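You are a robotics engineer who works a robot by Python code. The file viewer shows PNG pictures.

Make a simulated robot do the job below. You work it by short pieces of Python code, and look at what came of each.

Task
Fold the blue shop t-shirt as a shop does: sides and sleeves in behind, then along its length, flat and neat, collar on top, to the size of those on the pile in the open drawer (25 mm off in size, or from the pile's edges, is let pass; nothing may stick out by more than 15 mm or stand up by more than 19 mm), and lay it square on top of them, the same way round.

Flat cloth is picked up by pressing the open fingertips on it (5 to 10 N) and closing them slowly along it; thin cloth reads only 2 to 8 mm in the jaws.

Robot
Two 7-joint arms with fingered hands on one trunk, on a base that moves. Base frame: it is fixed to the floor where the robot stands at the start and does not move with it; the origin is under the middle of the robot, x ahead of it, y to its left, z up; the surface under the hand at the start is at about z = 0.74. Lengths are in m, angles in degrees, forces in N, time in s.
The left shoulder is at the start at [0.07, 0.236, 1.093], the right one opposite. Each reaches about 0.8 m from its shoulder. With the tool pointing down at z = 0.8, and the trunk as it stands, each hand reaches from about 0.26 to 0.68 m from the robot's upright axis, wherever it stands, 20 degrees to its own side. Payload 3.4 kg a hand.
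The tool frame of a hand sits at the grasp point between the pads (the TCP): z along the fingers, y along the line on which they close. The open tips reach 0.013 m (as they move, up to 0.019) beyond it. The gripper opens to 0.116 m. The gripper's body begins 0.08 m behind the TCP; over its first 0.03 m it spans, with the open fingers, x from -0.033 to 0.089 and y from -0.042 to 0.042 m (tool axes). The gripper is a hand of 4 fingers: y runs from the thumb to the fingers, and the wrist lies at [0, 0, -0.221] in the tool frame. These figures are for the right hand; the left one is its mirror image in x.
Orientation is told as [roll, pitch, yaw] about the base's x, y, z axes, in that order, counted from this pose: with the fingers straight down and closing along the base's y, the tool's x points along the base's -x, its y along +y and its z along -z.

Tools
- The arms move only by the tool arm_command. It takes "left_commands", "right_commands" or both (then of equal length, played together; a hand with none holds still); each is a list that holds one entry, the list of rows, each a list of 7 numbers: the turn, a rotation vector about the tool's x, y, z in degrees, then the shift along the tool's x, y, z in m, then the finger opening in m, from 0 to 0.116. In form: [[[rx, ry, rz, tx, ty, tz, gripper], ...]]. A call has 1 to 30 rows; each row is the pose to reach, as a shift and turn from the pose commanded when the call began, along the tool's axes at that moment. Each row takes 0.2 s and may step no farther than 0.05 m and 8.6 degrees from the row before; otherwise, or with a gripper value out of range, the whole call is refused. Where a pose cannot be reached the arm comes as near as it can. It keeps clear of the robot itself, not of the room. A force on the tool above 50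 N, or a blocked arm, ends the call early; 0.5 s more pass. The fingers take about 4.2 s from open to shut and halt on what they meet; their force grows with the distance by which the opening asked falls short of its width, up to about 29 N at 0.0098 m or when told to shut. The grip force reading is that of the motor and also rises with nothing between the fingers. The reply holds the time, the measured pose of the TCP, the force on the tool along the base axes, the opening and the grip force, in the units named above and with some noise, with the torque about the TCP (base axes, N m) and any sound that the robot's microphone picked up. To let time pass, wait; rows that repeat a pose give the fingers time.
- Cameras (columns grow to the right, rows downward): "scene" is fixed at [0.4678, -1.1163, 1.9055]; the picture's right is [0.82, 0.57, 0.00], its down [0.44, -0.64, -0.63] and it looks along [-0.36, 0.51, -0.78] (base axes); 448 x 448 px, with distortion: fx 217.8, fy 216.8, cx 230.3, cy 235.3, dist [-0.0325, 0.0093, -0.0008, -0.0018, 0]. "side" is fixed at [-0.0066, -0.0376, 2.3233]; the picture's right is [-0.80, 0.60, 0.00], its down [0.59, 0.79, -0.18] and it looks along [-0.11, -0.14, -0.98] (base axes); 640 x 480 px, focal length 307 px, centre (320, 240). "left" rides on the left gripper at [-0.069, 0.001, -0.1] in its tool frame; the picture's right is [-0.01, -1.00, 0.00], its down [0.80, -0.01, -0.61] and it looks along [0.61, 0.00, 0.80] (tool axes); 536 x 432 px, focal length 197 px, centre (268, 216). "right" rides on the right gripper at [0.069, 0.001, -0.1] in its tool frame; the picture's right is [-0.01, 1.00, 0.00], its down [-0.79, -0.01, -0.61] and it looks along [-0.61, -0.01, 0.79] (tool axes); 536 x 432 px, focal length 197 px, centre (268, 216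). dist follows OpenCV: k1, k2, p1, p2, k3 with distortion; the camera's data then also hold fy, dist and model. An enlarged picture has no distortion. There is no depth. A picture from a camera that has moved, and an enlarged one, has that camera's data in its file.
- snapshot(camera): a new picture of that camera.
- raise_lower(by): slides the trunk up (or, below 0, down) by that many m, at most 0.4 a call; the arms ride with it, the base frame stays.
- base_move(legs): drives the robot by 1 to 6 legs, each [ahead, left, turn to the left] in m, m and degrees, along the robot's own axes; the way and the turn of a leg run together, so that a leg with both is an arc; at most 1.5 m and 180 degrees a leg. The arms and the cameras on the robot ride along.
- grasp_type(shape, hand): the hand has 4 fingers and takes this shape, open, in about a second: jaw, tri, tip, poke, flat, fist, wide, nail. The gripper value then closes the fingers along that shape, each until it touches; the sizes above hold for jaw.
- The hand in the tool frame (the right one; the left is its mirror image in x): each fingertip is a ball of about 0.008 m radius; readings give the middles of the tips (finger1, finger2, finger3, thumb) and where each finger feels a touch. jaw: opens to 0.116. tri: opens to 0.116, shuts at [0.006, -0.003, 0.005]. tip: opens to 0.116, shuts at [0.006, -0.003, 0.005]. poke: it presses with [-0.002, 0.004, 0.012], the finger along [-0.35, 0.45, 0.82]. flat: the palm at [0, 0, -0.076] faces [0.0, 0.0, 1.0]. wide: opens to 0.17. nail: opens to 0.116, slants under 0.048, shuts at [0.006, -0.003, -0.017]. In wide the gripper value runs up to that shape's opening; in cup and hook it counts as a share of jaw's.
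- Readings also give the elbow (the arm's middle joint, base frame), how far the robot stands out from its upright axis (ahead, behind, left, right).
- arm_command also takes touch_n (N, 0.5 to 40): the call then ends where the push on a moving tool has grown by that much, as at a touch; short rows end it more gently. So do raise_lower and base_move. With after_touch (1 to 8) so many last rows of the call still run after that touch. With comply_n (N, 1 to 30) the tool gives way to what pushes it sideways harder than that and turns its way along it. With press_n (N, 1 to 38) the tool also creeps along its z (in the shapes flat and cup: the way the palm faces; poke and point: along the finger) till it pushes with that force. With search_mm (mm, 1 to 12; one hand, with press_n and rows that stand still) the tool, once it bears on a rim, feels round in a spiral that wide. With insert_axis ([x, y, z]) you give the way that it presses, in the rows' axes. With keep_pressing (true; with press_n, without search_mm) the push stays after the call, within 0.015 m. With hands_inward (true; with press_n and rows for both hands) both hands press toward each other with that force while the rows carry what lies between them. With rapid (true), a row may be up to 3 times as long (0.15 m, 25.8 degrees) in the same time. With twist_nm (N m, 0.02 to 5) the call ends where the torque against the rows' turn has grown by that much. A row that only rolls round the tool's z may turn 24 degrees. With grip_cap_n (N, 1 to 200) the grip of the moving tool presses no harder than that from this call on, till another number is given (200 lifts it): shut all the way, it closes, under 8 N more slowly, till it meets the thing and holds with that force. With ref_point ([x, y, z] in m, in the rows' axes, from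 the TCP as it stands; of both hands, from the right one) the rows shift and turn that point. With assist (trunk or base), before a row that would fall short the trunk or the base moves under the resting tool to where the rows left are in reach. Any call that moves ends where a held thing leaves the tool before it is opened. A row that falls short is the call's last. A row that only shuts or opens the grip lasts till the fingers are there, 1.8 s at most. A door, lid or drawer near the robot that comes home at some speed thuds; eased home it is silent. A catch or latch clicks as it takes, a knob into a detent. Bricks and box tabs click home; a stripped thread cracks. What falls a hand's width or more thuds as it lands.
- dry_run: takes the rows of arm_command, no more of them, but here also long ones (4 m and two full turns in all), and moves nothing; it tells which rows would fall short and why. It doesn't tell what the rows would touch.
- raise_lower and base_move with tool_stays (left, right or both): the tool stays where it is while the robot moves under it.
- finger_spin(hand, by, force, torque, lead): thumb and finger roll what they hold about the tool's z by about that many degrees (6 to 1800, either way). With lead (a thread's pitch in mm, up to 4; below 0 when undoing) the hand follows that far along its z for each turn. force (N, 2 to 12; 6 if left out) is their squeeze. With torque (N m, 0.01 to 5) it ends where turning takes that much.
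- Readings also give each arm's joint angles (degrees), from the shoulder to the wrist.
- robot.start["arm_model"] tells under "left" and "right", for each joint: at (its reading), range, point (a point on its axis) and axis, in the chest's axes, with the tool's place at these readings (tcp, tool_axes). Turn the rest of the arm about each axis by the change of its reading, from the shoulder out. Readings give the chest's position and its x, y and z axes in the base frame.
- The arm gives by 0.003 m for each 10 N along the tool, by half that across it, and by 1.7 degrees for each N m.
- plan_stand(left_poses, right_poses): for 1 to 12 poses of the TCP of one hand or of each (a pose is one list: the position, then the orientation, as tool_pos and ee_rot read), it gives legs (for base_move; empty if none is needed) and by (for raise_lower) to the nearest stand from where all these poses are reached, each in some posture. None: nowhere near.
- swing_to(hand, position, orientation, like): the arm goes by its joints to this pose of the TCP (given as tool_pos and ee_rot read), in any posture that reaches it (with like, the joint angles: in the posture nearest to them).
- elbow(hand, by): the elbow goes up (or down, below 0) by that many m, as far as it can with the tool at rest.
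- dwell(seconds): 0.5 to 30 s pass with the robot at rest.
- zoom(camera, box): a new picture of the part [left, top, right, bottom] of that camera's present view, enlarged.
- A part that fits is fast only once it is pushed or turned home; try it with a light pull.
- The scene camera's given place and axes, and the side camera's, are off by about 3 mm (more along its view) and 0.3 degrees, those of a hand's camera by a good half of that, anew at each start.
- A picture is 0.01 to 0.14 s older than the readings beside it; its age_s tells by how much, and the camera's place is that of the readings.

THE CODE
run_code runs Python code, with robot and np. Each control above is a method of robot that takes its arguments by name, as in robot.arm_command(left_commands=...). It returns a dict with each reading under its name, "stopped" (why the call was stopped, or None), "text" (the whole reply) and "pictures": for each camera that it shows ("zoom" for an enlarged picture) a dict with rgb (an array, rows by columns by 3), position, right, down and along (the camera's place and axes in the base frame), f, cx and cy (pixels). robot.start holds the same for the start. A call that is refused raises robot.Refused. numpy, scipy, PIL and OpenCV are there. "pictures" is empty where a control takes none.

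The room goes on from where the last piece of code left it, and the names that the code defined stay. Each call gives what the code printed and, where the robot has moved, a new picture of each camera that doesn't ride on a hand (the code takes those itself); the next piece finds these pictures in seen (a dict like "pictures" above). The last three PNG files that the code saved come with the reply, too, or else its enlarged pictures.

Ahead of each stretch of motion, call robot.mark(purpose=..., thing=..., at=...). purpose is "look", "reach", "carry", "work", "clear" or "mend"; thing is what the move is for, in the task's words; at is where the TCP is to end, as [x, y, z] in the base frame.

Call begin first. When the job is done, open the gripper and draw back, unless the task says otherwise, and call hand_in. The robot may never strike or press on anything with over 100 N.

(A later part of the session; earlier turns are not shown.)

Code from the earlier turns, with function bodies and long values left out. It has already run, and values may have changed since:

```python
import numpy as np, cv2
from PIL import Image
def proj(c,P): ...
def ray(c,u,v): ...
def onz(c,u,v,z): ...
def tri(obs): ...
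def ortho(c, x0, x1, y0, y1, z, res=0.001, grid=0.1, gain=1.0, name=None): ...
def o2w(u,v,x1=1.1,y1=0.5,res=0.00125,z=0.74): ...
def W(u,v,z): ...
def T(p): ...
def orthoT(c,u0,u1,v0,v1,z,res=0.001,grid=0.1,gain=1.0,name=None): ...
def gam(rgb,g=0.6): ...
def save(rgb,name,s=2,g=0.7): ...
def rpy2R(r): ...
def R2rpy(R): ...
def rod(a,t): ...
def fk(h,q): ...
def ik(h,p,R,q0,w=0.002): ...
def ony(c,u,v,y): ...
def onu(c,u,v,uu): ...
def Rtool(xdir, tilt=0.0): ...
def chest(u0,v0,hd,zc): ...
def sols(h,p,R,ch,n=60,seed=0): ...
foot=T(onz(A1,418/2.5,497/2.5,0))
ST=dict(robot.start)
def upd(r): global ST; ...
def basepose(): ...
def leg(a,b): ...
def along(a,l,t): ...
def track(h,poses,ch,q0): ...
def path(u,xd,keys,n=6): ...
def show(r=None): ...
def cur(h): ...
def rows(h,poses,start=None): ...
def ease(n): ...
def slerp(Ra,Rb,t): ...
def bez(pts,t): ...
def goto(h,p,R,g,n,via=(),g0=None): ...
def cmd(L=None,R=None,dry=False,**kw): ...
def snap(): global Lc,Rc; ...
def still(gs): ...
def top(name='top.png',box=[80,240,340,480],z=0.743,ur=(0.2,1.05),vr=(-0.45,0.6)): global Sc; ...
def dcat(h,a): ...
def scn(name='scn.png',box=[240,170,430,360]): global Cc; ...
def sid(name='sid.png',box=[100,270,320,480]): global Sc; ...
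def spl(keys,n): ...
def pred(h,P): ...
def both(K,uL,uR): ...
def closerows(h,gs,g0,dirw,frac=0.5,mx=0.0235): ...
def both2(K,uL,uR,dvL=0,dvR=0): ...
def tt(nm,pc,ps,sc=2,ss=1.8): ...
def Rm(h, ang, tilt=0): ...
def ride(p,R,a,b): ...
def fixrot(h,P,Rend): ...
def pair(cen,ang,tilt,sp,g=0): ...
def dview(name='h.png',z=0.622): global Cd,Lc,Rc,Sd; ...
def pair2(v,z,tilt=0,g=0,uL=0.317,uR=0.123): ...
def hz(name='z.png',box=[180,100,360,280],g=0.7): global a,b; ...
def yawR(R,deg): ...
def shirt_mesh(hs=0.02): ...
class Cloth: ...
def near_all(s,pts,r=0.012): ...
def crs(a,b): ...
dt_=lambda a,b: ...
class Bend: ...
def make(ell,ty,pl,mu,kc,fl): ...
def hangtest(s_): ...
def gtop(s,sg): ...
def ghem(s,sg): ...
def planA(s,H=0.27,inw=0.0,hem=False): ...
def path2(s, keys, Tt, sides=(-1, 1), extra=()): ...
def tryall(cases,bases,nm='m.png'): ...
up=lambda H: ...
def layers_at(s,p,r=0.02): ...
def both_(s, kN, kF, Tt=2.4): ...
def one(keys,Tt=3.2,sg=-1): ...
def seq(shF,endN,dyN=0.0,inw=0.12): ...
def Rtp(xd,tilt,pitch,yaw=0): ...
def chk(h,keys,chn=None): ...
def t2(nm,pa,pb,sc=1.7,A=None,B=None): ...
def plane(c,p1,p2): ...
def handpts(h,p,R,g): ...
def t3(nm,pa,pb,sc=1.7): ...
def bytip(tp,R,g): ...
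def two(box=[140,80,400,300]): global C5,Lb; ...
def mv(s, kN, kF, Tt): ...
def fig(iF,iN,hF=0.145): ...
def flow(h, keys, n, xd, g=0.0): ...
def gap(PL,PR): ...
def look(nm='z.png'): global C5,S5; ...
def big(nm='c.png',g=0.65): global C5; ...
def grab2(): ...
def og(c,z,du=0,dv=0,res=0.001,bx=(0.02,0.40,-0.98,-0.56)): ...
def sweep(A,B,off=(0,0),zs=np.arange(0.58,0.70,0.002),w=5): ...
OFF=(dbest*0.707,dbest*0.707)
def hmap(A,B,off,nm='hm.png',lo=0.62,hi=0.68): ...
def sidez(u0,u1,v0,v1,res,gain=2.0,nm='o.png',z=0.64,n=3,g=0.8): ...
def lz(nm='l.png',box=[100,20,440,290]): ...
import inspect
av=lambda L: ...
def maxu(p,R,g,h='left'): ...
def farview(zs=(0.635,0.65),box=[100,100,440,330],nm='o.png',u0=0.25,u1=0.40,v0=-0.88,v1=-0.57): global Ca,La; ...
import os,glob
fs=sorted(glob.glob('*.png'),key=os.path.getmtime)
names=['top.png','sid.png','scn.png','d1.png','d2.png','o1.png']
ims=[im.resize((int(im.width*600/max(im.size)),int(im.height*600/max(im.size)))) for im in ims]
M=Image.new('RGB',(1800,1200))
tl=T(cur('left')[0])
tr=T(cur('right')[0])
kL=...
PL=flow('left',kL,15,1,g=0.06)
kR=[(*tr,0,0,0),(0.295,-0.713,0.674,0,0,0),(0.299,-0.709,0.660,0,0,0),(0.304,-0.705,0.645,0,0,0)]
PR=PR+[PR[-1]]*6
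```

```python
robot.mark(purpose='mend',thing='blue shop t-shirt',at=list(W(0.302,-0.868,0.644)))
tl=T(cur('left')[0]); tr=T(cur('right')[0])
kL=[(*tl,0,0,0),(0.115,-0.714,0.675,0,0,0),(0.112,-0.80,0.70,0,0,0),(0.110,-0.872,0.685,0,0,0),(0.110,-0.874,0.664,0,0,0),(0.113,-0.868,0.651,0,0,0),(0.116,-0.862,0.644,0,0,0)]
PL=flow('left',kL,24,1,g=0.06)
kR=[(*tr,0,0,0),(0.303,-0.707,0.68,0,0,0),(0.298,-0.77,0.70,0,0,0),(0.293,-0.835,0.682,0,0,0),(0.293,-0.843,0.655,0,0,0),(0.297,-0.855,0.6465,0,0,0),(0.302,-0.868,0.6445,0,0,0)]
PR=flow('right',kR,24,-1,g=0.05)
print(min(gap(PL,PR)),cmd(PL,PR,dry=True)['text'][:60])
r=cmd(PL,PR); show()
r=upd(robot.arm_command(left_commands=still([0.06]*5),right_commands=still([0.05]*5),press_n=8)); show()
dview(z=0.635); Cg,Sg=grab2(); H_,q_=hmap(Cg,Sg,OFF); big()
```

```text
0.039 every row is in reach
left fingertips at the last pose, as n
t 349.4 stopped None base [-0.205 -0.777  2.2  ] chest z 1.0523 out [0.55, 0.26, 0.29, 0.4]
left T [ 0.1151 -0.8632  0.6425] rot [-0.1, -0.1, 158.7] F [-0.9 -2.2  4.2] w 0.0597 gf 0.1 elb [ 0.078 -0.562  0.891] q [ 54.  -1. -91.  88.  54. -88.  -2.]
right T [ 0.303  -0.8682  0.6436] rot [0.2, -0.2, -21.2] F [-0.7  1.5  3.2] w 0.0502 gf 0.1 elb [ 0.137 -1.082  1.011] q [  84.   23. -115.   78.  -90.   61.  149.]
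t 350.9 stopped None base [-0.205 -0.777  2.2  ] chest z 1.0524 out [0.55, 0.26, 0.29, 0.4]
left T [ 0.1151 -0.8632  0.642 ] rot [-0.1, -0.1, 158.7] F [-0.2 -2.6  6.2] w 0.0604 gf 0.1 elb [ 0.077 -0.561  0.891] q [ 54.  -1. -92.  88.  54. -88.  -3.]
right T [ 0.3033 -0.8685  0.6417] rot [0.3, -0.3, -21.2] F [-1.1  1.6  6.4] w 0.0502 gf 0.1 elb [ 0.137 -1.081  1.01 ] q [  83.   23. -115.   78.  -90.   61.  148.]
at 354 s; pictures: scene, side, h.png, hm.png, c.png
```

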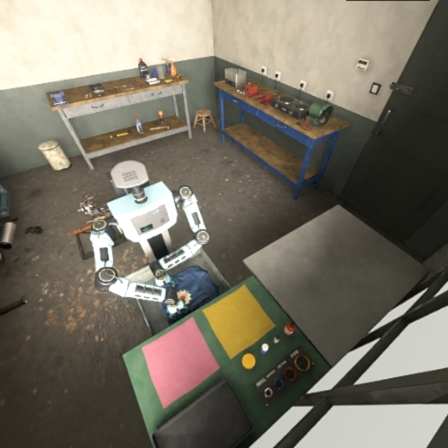

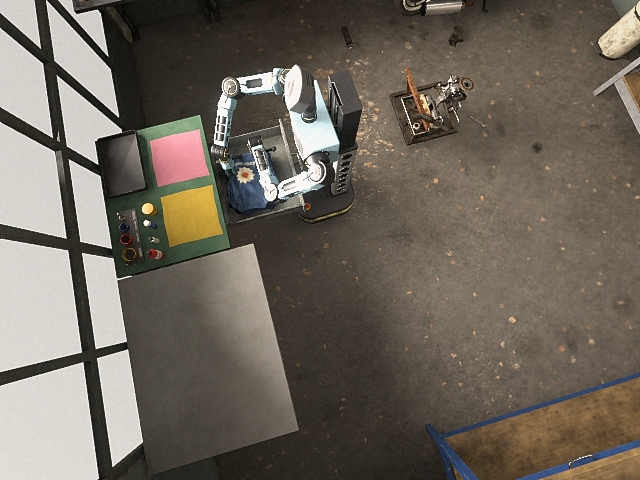

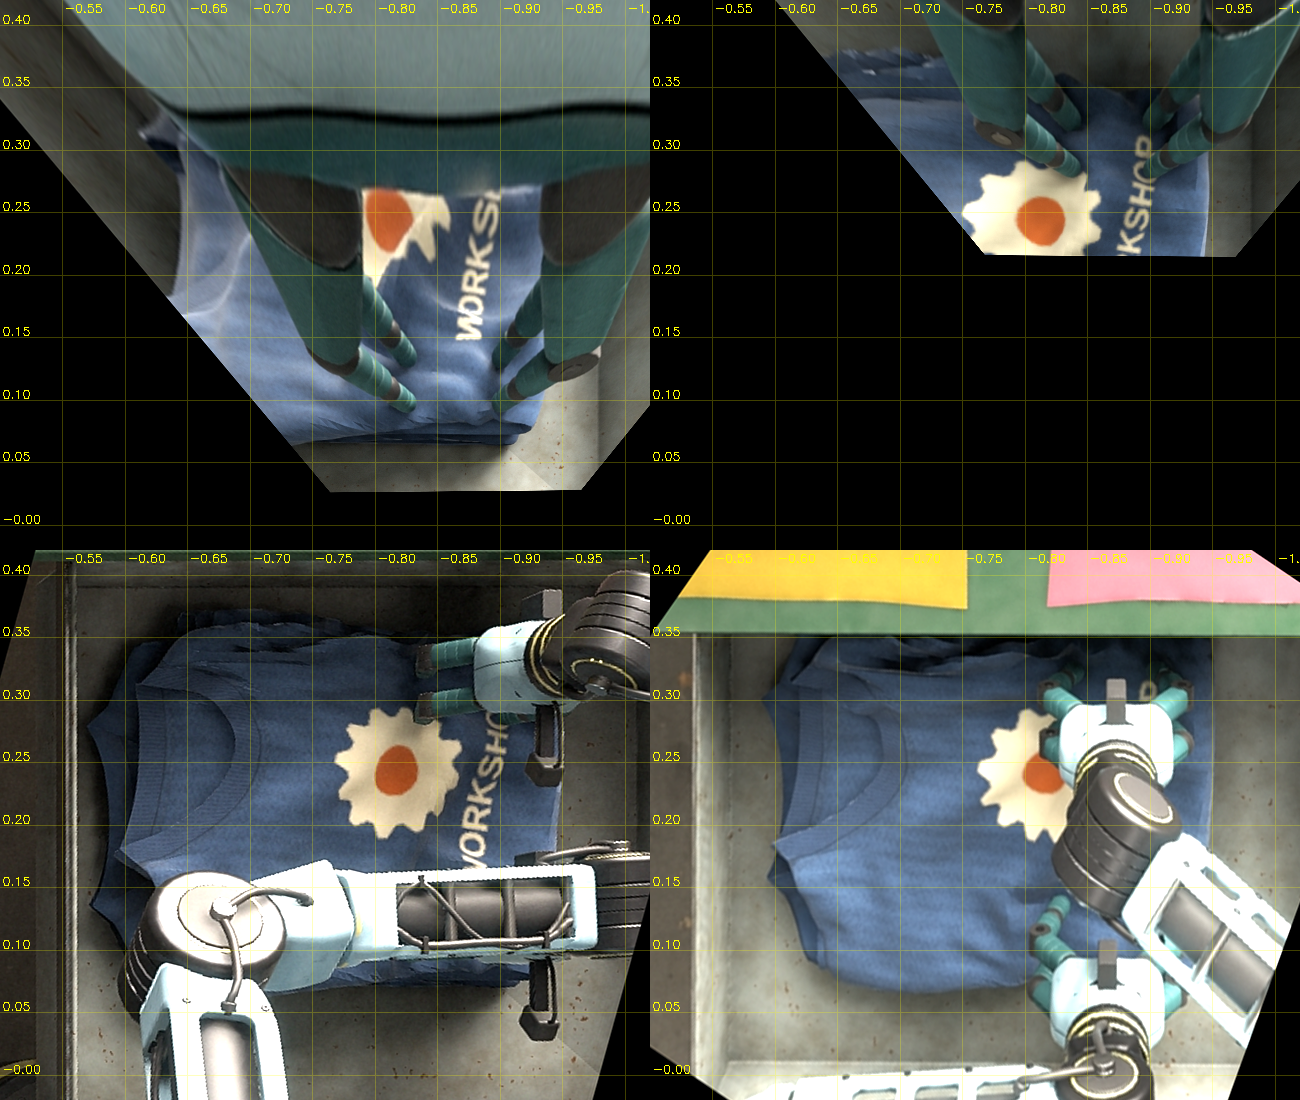

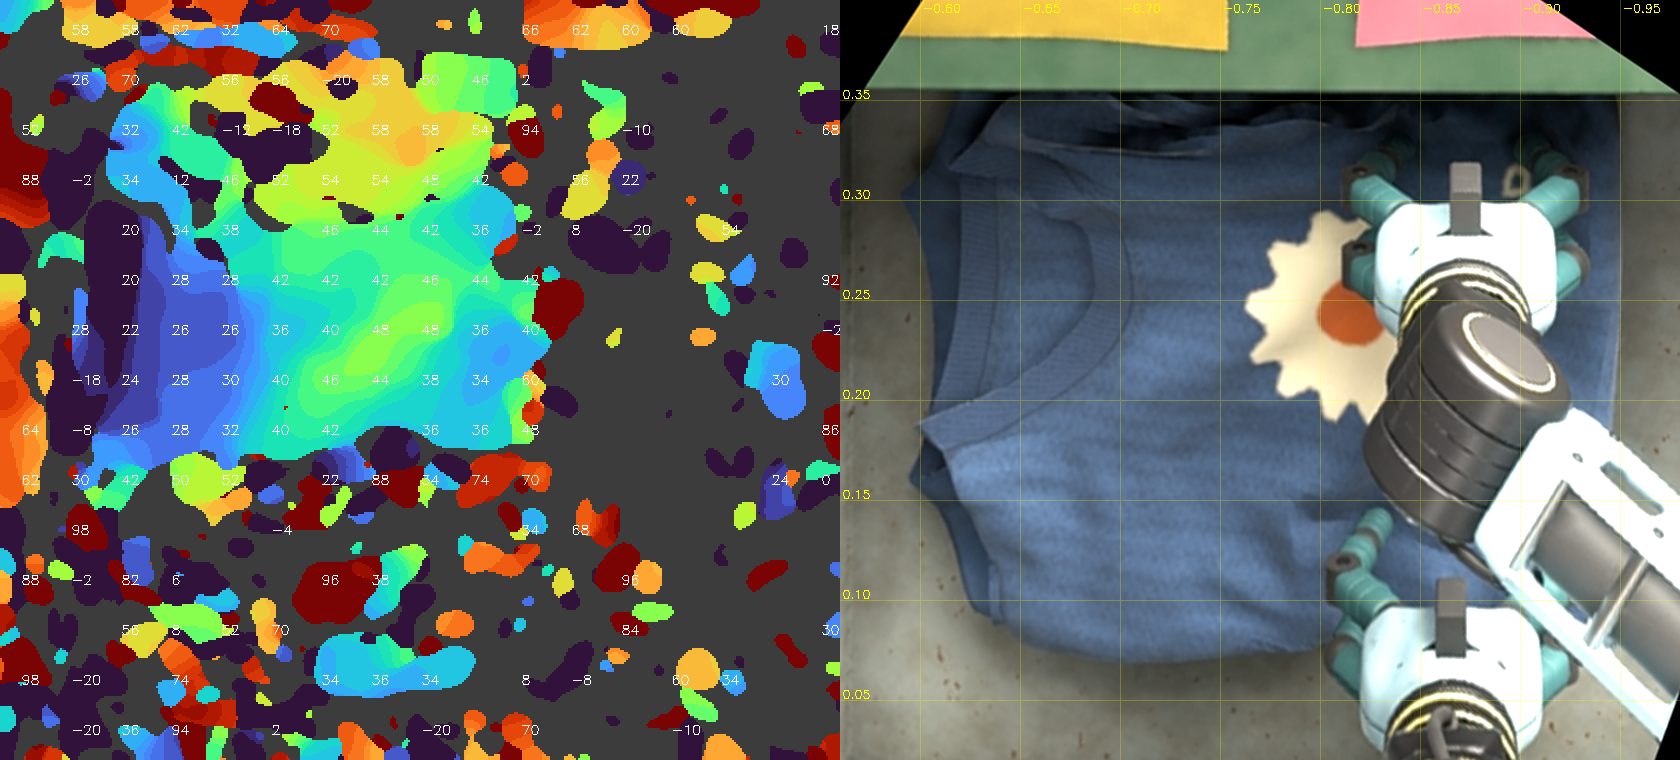

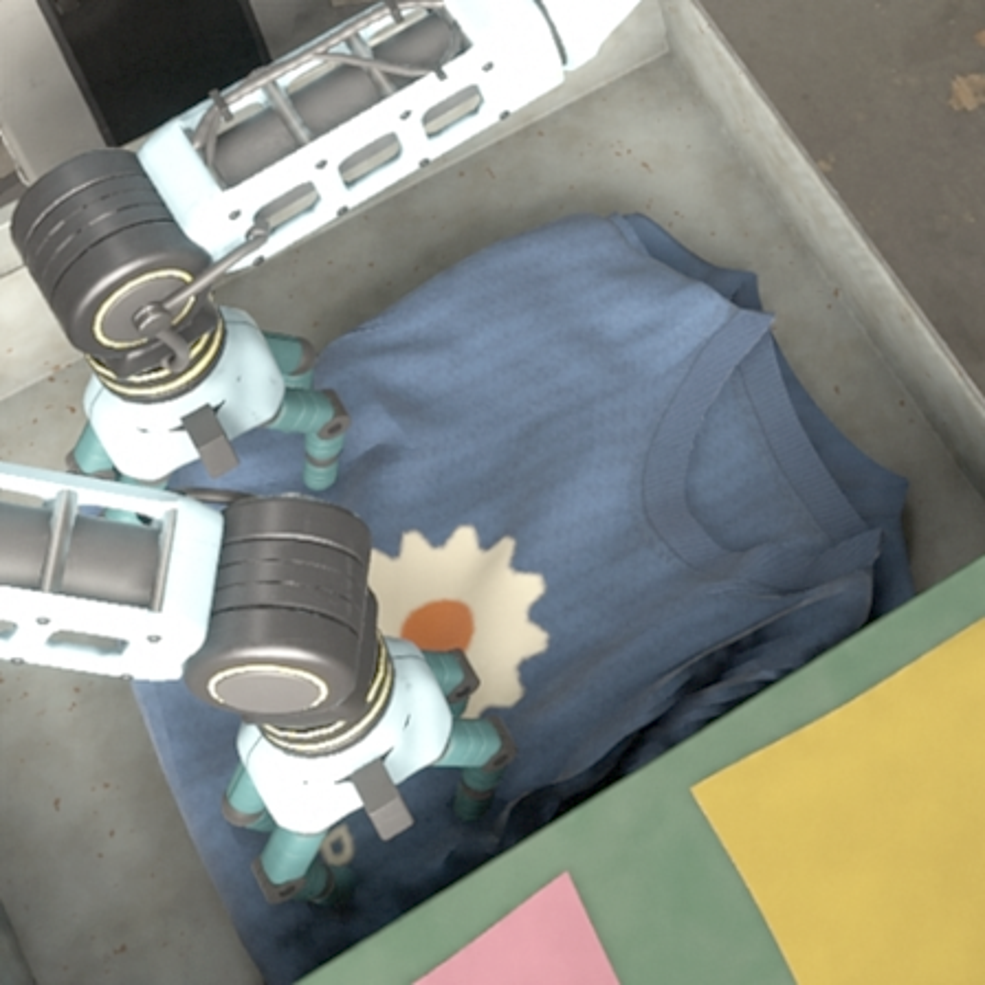

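```python
sidez(0.24,0.40,-0.88,-0.57,0.00025,nm='s.png',gain=2.2,z=0.645,n=6,g=0.7)
c=av([robot.zoom(camera='right',box=[340,110,536,290])['pictures']['zoom'] for _ in range(3)]); save(c['rgb'].astype(np.uint8),'r.png',2,0.5)
P_=proj(seen['scene'],W(0.32,-0.72,0.645)); a_,b_=int(P_[0]),int(P_[1])
Ca=av([robot.zoom(camera='scene',box=[a_-22,b_-22,a_+22,b_+22])['pictures']['zoom'] for _ in range(6)]); save(Ca['rgb'].astype(np.uint8),'c.png',2.2,0.5)
```

```text
at 354 s; pictures: s.png, r.png, c.png
```

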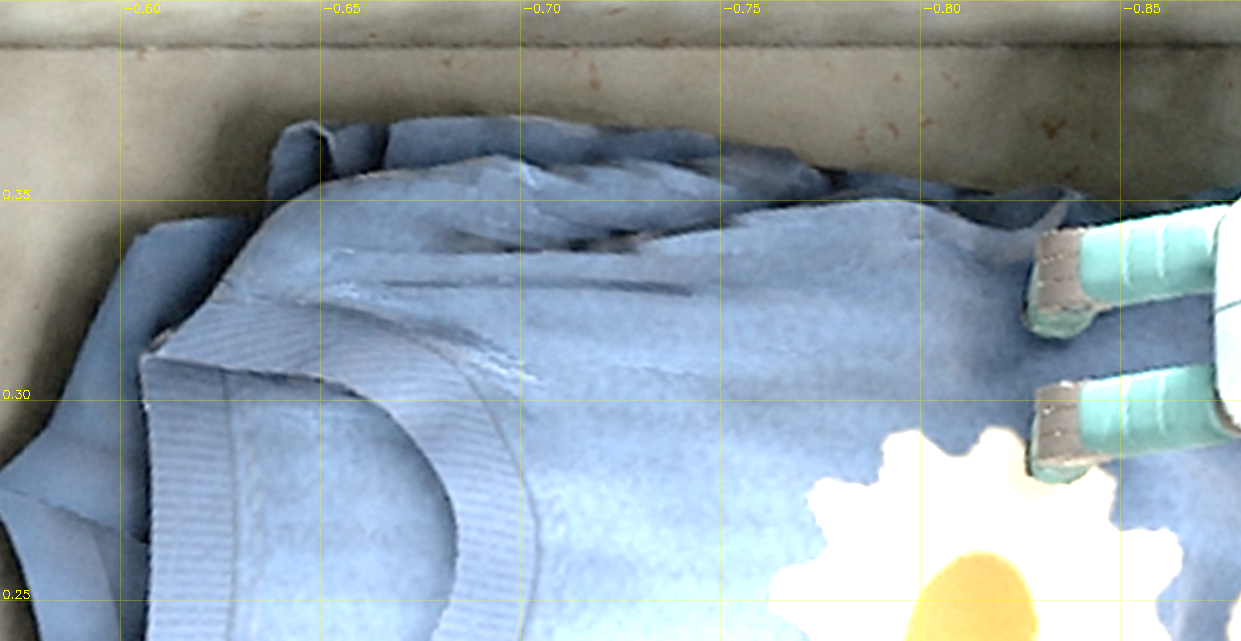

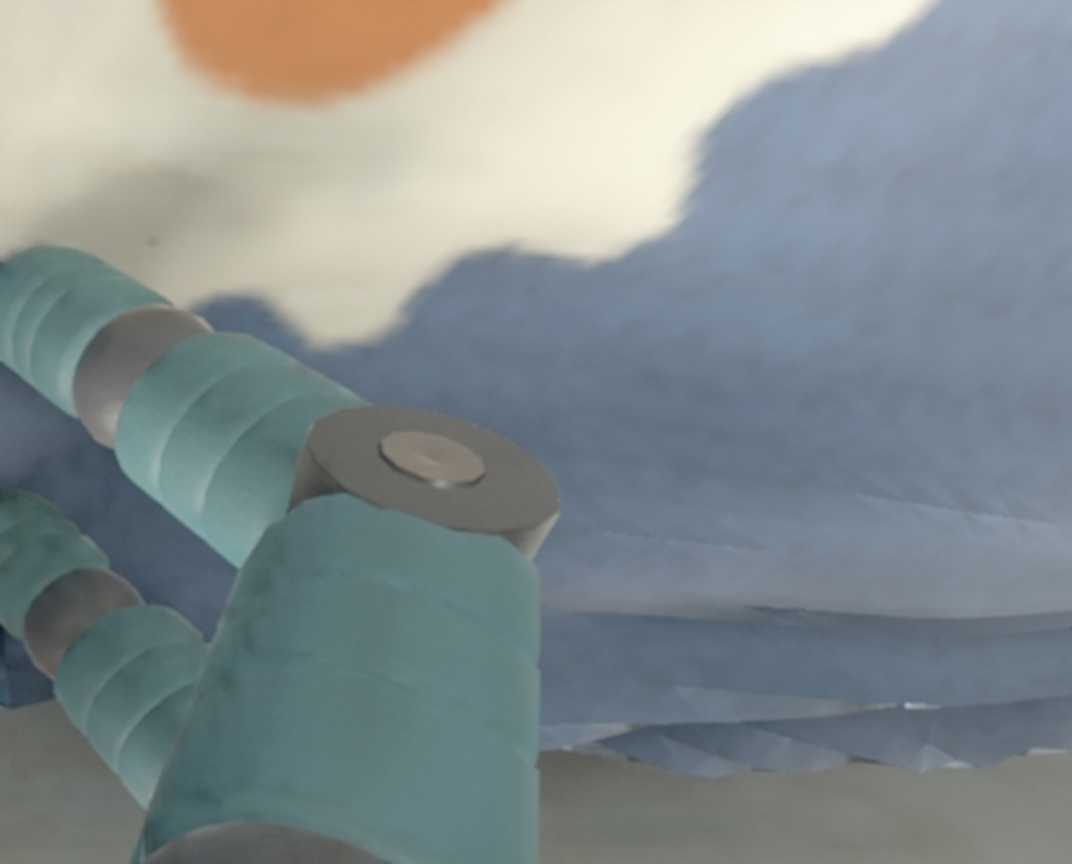

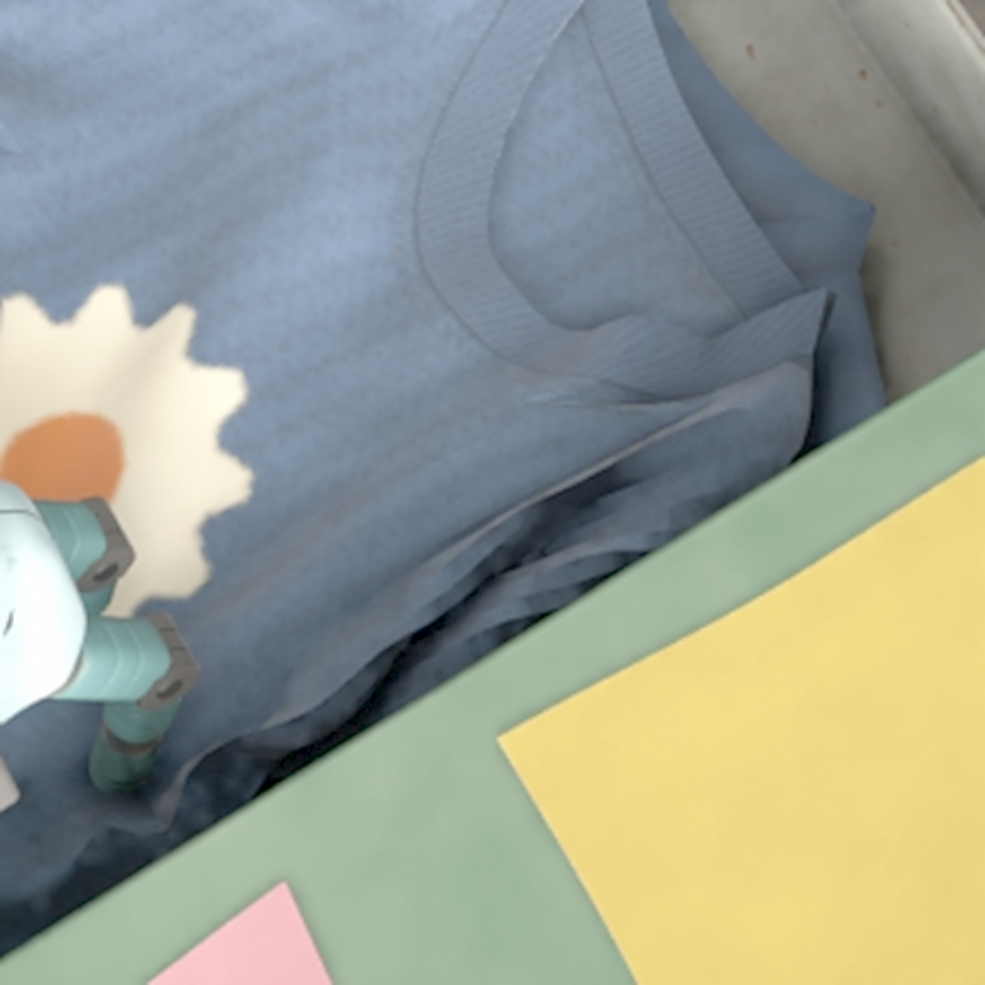

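```python
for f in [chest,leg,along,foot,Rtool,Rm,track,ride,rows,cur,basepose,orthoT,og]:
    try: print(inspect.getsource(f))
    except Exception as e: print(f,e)
Sf=robot.zoom(camera='side',box=[130,90,450,400])['pictures']['zoom']
orthoT(Sf,-0.9,1.0,-1.3,1.0,0.0,res=0.002,grid=0.1,gain=1.6,name='o.png')
orthoT(Sf,-0.3,1.1,-1.1,0.8,0.737,res=0.0016,grid=0.1,gain=1.3,name='s.png');
```

```text
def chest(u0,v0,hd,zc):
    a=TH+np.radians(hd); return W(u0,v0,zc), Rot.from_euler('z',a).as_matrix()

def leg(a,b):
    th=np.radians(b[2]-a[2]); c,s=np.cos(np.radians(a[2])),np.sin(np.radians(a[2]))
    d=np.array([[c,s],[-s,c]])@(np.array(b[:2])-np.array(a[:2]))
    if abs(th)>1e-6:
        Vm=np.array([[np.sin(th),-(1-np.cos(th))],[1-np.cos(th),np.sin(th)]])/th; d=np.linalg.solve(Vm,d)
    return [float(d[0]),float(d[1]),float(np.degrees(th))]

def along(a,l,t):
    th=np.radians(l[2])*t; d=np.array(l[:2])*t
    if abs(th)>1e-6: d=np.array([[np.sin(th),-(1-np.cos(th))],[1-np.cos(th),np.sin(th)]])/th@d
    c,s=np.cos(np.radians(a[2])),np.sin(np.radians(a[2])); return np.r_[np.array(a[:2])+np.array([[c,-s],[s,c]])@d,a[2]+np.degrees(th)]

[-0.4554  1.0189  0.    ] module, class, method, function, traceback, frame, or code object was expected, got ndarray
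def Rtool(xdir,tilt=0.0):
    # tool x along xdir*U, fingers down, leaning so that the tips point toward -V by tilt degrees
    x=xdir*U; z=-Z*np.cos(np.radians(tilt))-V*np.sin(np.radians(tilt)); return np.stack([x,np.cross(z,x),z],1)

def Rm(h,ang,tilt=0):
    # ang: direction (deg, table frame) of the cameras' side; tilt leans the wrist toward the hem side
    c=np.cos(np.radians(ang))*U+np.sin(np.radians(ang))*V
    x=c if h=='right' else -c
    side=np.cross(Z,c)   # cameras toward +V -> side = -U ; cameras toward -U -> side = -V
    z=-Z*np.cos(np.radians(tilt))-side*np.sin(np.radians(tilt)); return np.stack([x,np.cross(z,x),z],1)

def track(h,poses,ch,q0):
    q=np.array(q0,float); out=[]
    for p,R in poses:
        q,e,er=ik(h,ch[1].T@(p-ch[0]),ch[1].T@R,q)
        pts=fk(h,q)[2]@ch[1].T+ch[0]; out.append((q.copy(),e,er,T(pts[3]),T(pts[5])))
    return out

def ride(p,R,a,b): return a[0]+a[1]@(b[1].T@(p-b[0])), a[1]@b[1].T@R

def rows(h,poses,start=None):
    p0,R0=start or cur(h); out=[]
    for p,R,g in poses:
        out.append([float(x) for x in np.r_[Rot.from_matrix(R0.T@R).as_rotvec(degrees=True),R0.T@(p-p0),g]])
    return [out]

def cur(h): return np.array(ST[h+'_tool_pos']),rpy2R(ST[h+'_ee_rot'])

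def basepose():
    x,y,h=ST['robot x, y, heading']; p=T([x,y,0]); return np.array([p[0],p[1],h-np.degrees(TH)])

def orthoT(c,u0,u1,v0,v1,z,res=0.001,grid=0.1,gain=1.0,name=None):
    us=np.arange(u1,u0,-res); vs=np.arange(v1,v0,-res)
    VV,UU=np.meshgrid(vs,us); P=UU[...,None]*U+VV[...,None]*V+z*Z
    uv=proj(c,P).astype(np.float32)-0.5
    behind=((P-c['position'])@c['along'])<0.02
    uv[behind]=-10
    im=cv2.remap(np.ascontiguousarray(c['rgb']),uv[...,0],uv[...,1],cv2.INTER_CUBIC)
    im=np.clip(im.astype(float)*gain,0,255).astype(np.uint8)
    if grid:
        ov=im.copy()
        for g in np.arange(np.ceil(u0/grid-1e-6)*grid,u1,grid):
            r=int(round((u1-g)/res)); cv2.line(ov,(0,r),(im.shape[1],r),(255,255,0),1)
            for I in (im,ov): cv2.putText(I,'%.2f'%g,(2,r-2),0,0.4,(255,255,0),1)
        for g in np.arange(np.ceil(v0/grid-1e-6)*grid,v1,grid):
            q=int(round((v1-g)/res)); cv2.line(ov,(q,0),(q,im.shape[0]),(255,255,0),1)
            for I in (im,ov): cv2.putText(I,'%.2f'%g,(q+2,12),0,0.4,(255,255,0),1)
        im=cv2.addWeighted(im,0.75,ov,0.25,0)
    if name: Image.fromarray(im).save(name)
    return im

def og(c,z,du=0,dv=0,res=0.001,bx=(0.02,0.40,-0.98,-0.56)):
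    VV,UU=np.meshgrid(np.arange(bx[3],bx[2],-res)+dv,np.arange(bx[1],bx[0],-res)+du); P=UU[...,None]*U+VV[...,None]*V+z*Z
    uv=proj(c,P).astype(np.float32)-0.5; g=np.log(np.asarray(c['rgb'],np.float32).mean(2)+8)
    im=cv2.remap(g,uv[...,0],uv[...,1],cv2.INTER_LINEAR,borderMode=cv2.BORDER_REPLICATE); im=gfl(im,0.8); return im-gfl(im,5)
at 354 s; pictures: o.png, s.png
```

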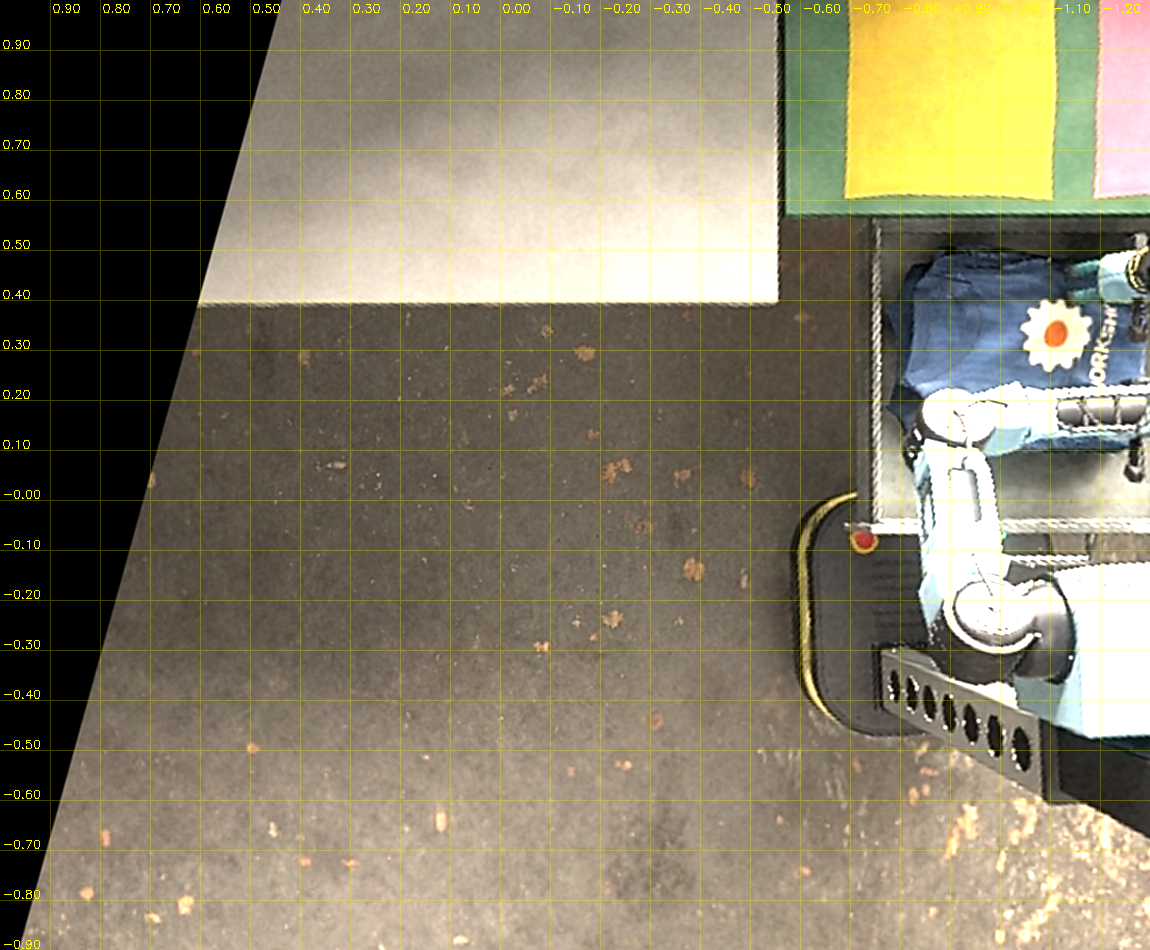

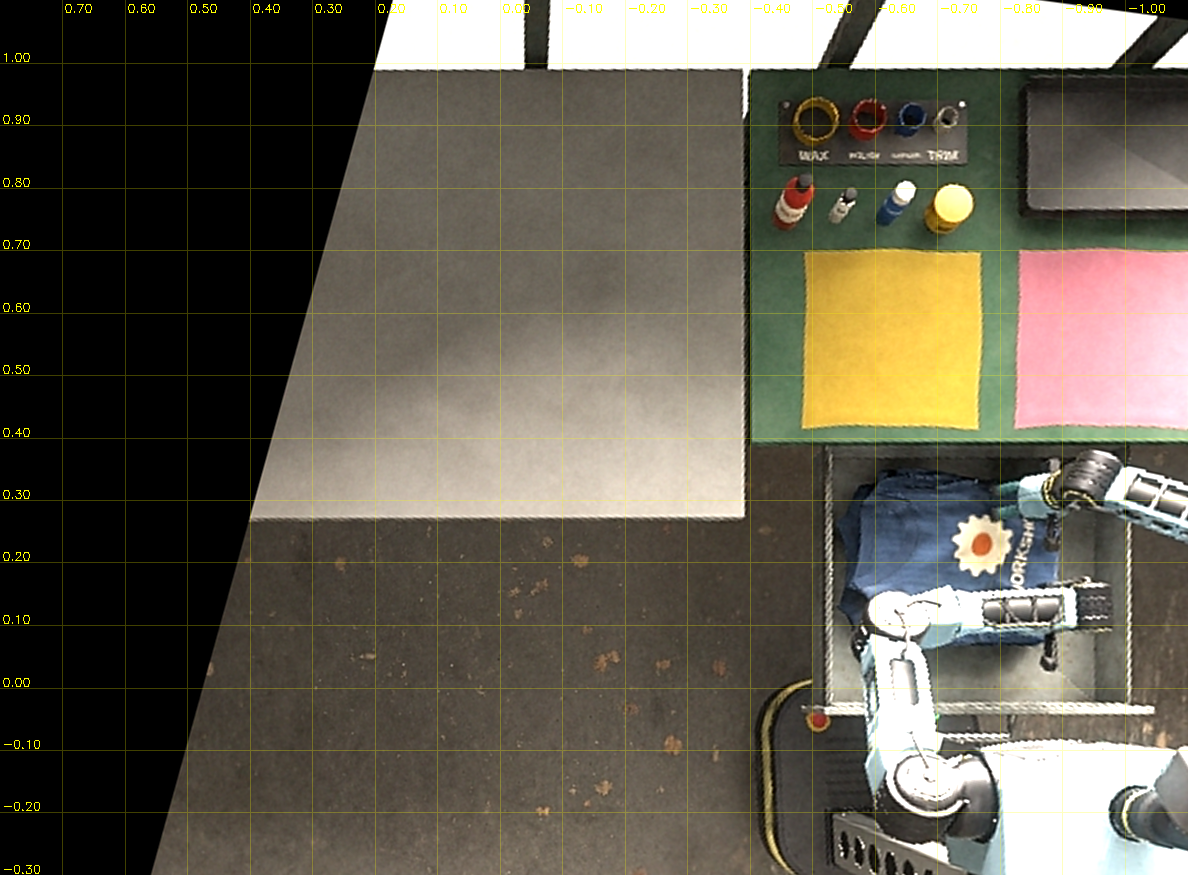

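```python
robot.mark(purpose='mend',thing='blue shop t-shirt',at=list(W(0.12,-0.682,0.70)))
PL=goto('left',W(0.118,-0.85,0.705),Rtool(1,0),0.058,7,via=[W(0.115,-0.863,0.69)],g0=0.06)
PR=goto('right',W(0.311,-0.85,0.705),Rtool(-1,0),0.058,7,via=[W(0.303,-0.868,0.69)],g0=0.05)
r=cmd(PL,PR)
b=basepose(); r=upd(robot.base_move(legs=[leg(b,[b[0],b[1]+0.168,b[2]])])); show()
dview(z=0.635); Cg,Sg=grab2(); H_,q_=hmap(Cg,Sg,OFF); hz(box=[100,40,440,300],name='l.png',g=0.6)
```

```text
t 358.9 stopped None base [-0.206 -0.611  2.4  ] chest z 1.0523 out [0.56, 0.26, 0.29, 0.39]
left T [ 0.1182 -0.6825  0.7019] rot [-0.2, -0.1, 158.8] F [ 0.3  0.3 -0.3] w 0.0587 gf 0.0 elb [ 0.089 -0.381  0.909] q [ 58.   2. -86.  97.  58. -96.  -0.]
right T [ 0.31   -0.6814  0.7021] rot [-0.3, 0.1, -21.3] F [-0.5 -0.2  0.3] w 0.0574 gf 0.1 elb [ 0.141 -0.91   1.037] q [  89.   22. -112.   80.  -87.   68.  150.]
at 359 s; pictures: scene, side, h.png, hm.png, l.png
```

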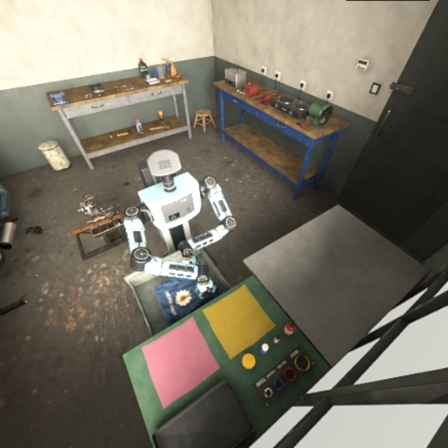

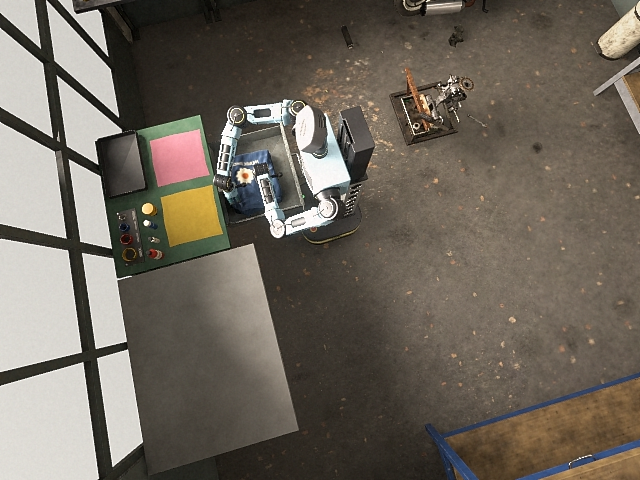

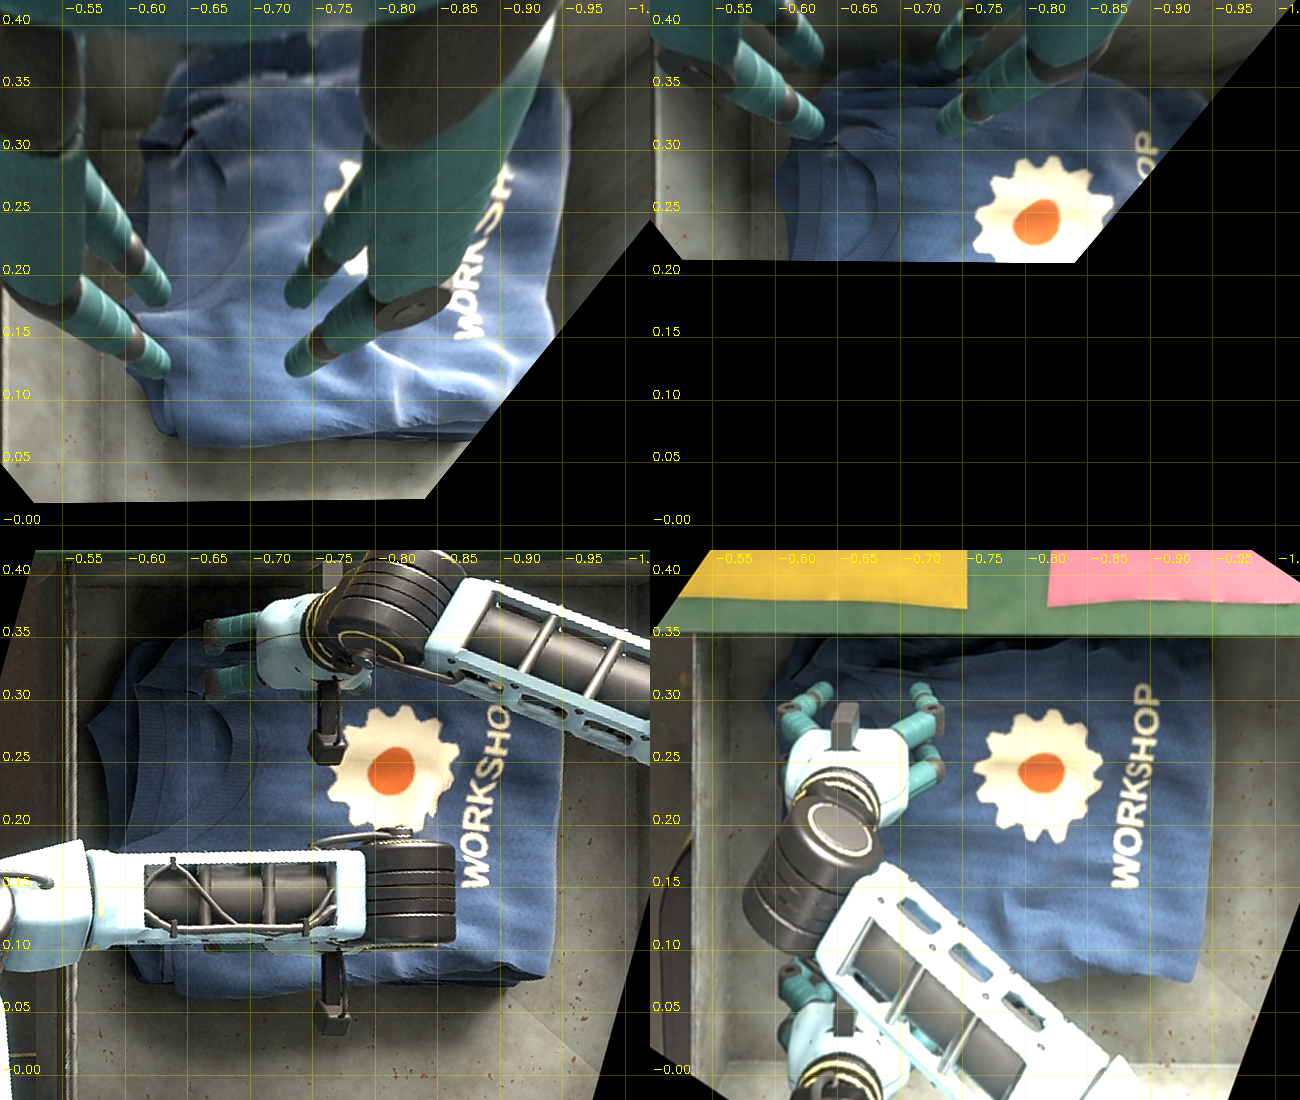

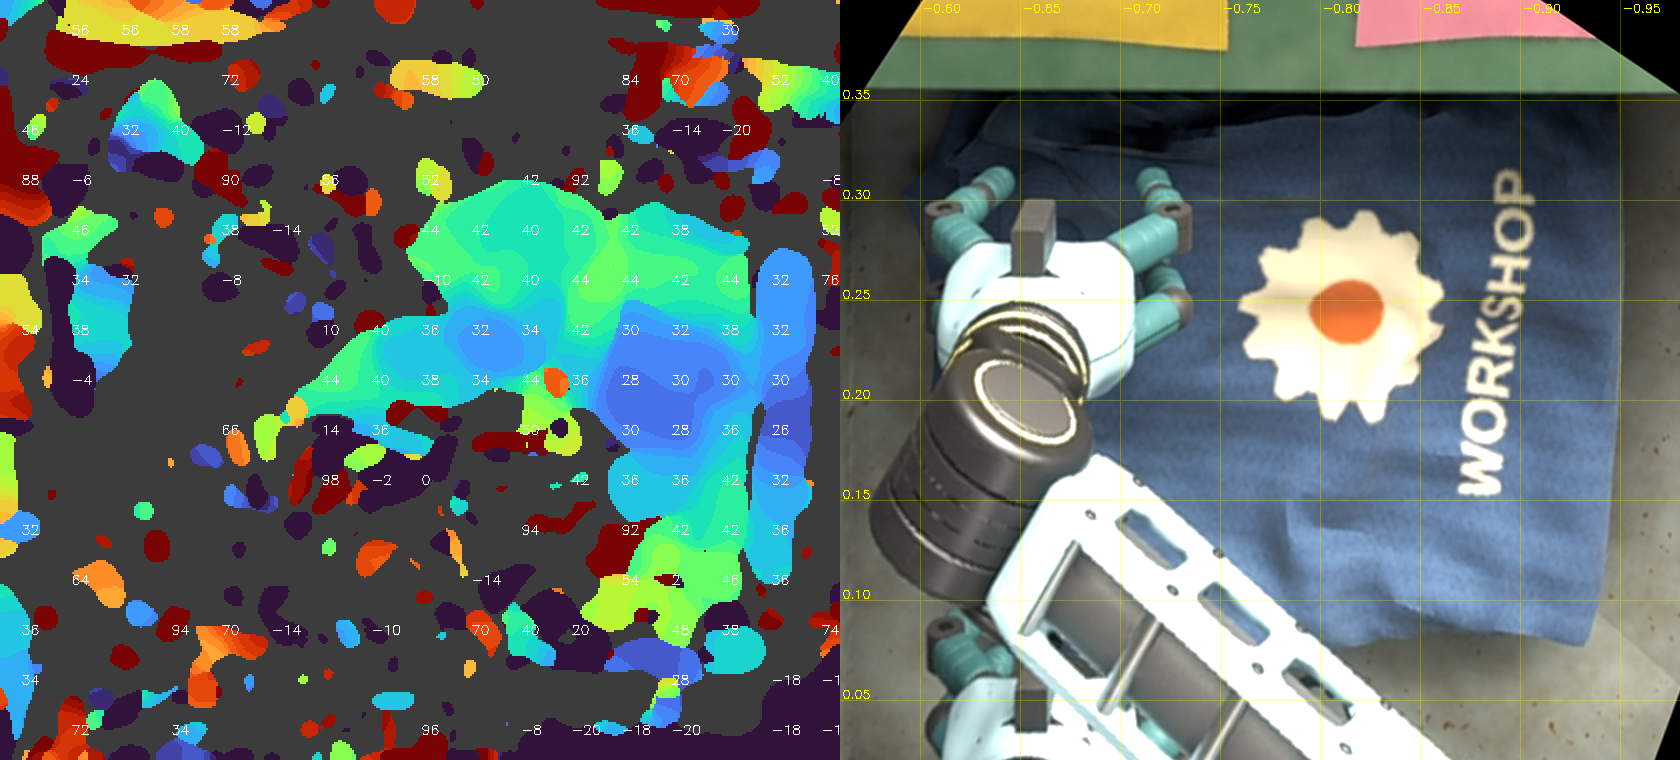

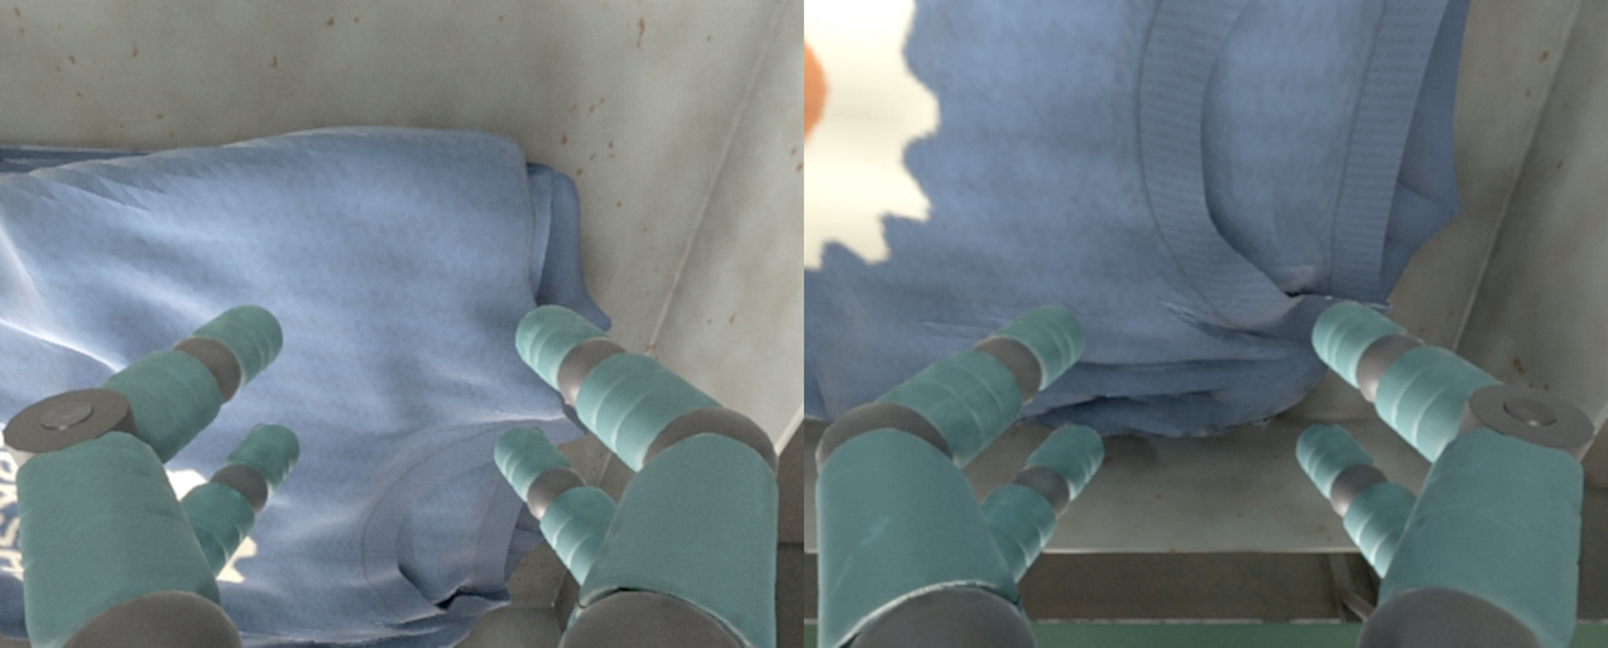

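```python
robot.mark(purpose='mend',thing='blue shop t-shirt',at=list(W(0.118,-0.685,0.641)))
r=cmd(goto('left',W(0.118,-0.684,0.644),Rtool(1,0),0.058,7),goto('right',W(0.311,-0.687,0.645),Rtool(-1,0),0.058,7)); show()
gs=[0.058]*6+[0.053,0.048,0.043,0.038,0.033,0.028,0.023,0.018,0.012,0.0,0.0]
r=upd(robot.arm_command(left_commands=still(gs),right_commands=still(gs),press_n=8)); show()
print(ST['left_fingertips'],ST['right_fingertips'])
hz(box=[100,40,440,300],name='l.png',g=0.6); big()
```

```text
t 360.9 stopped None base [-0.206 -0.61   2.4  ] chest z 1.0523 out [0.56, 0.26, 0.29, 0.38]
left T [ 0.1174 -0.6841  0.6442] rot [-0.3, -0.1, 158.7] F [0.  0.5 0.7] w 0.0584 gf 0.1 elb [ 0.076 -0.383  0.89 ] q [ 54.   2. -91.  90.  54. -89.  -3.]
right T [ 0.3107 -0.6868  0.6458] rot [0.1, 0.0, -21.2] F [-0.6 -0.2  2.3] w 0.0574 gf 0.1 elb [ 0.139 -0.9    1.007] q [  83.   20. -114.   74.  -90.   63.  148.]
t 368.5 stopped None base [-0.206 -0.61   2.4  ] chest z 1.0523 out [0.56, 0.26, 0.29, 0.38]
left T [ 0.1177 -0.6844  0.6387] rot [-0.1, 0.2, 158.8] F [0.9 0.5 7.5] w 0.0149 gf 28.8 elb [ 0.075 -0.384  0.888] q [ 53.   1. -91.  90.  53. -88.  -3.]
right T [ 0.311  -0.6881  0.6386] rot [0.0, 0.0, -21.2] F [-1.2 -2.3  7. ] w 0.0142 gf 28.9 elb [ 0.14  -0.898  1.002] q [  82.   19. -114.   72.  -90.   62.  147.]
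[[-0.019, 0.0079, 0.0022], [0.0192, 0.0101, 0.002], [0.0192, -0.0089, 0.002], [-0.0177, -0.0097, 0.0023]] [[0.0185, 0.006, 0.0023], [-0.0191, 0.0102, 0.0033], [-0.0187, -0.0071, 0.0017], [0.0188, -0.0105, 0.0014]]
at 369 s; pictures: scene, side, l.png, c.png
```

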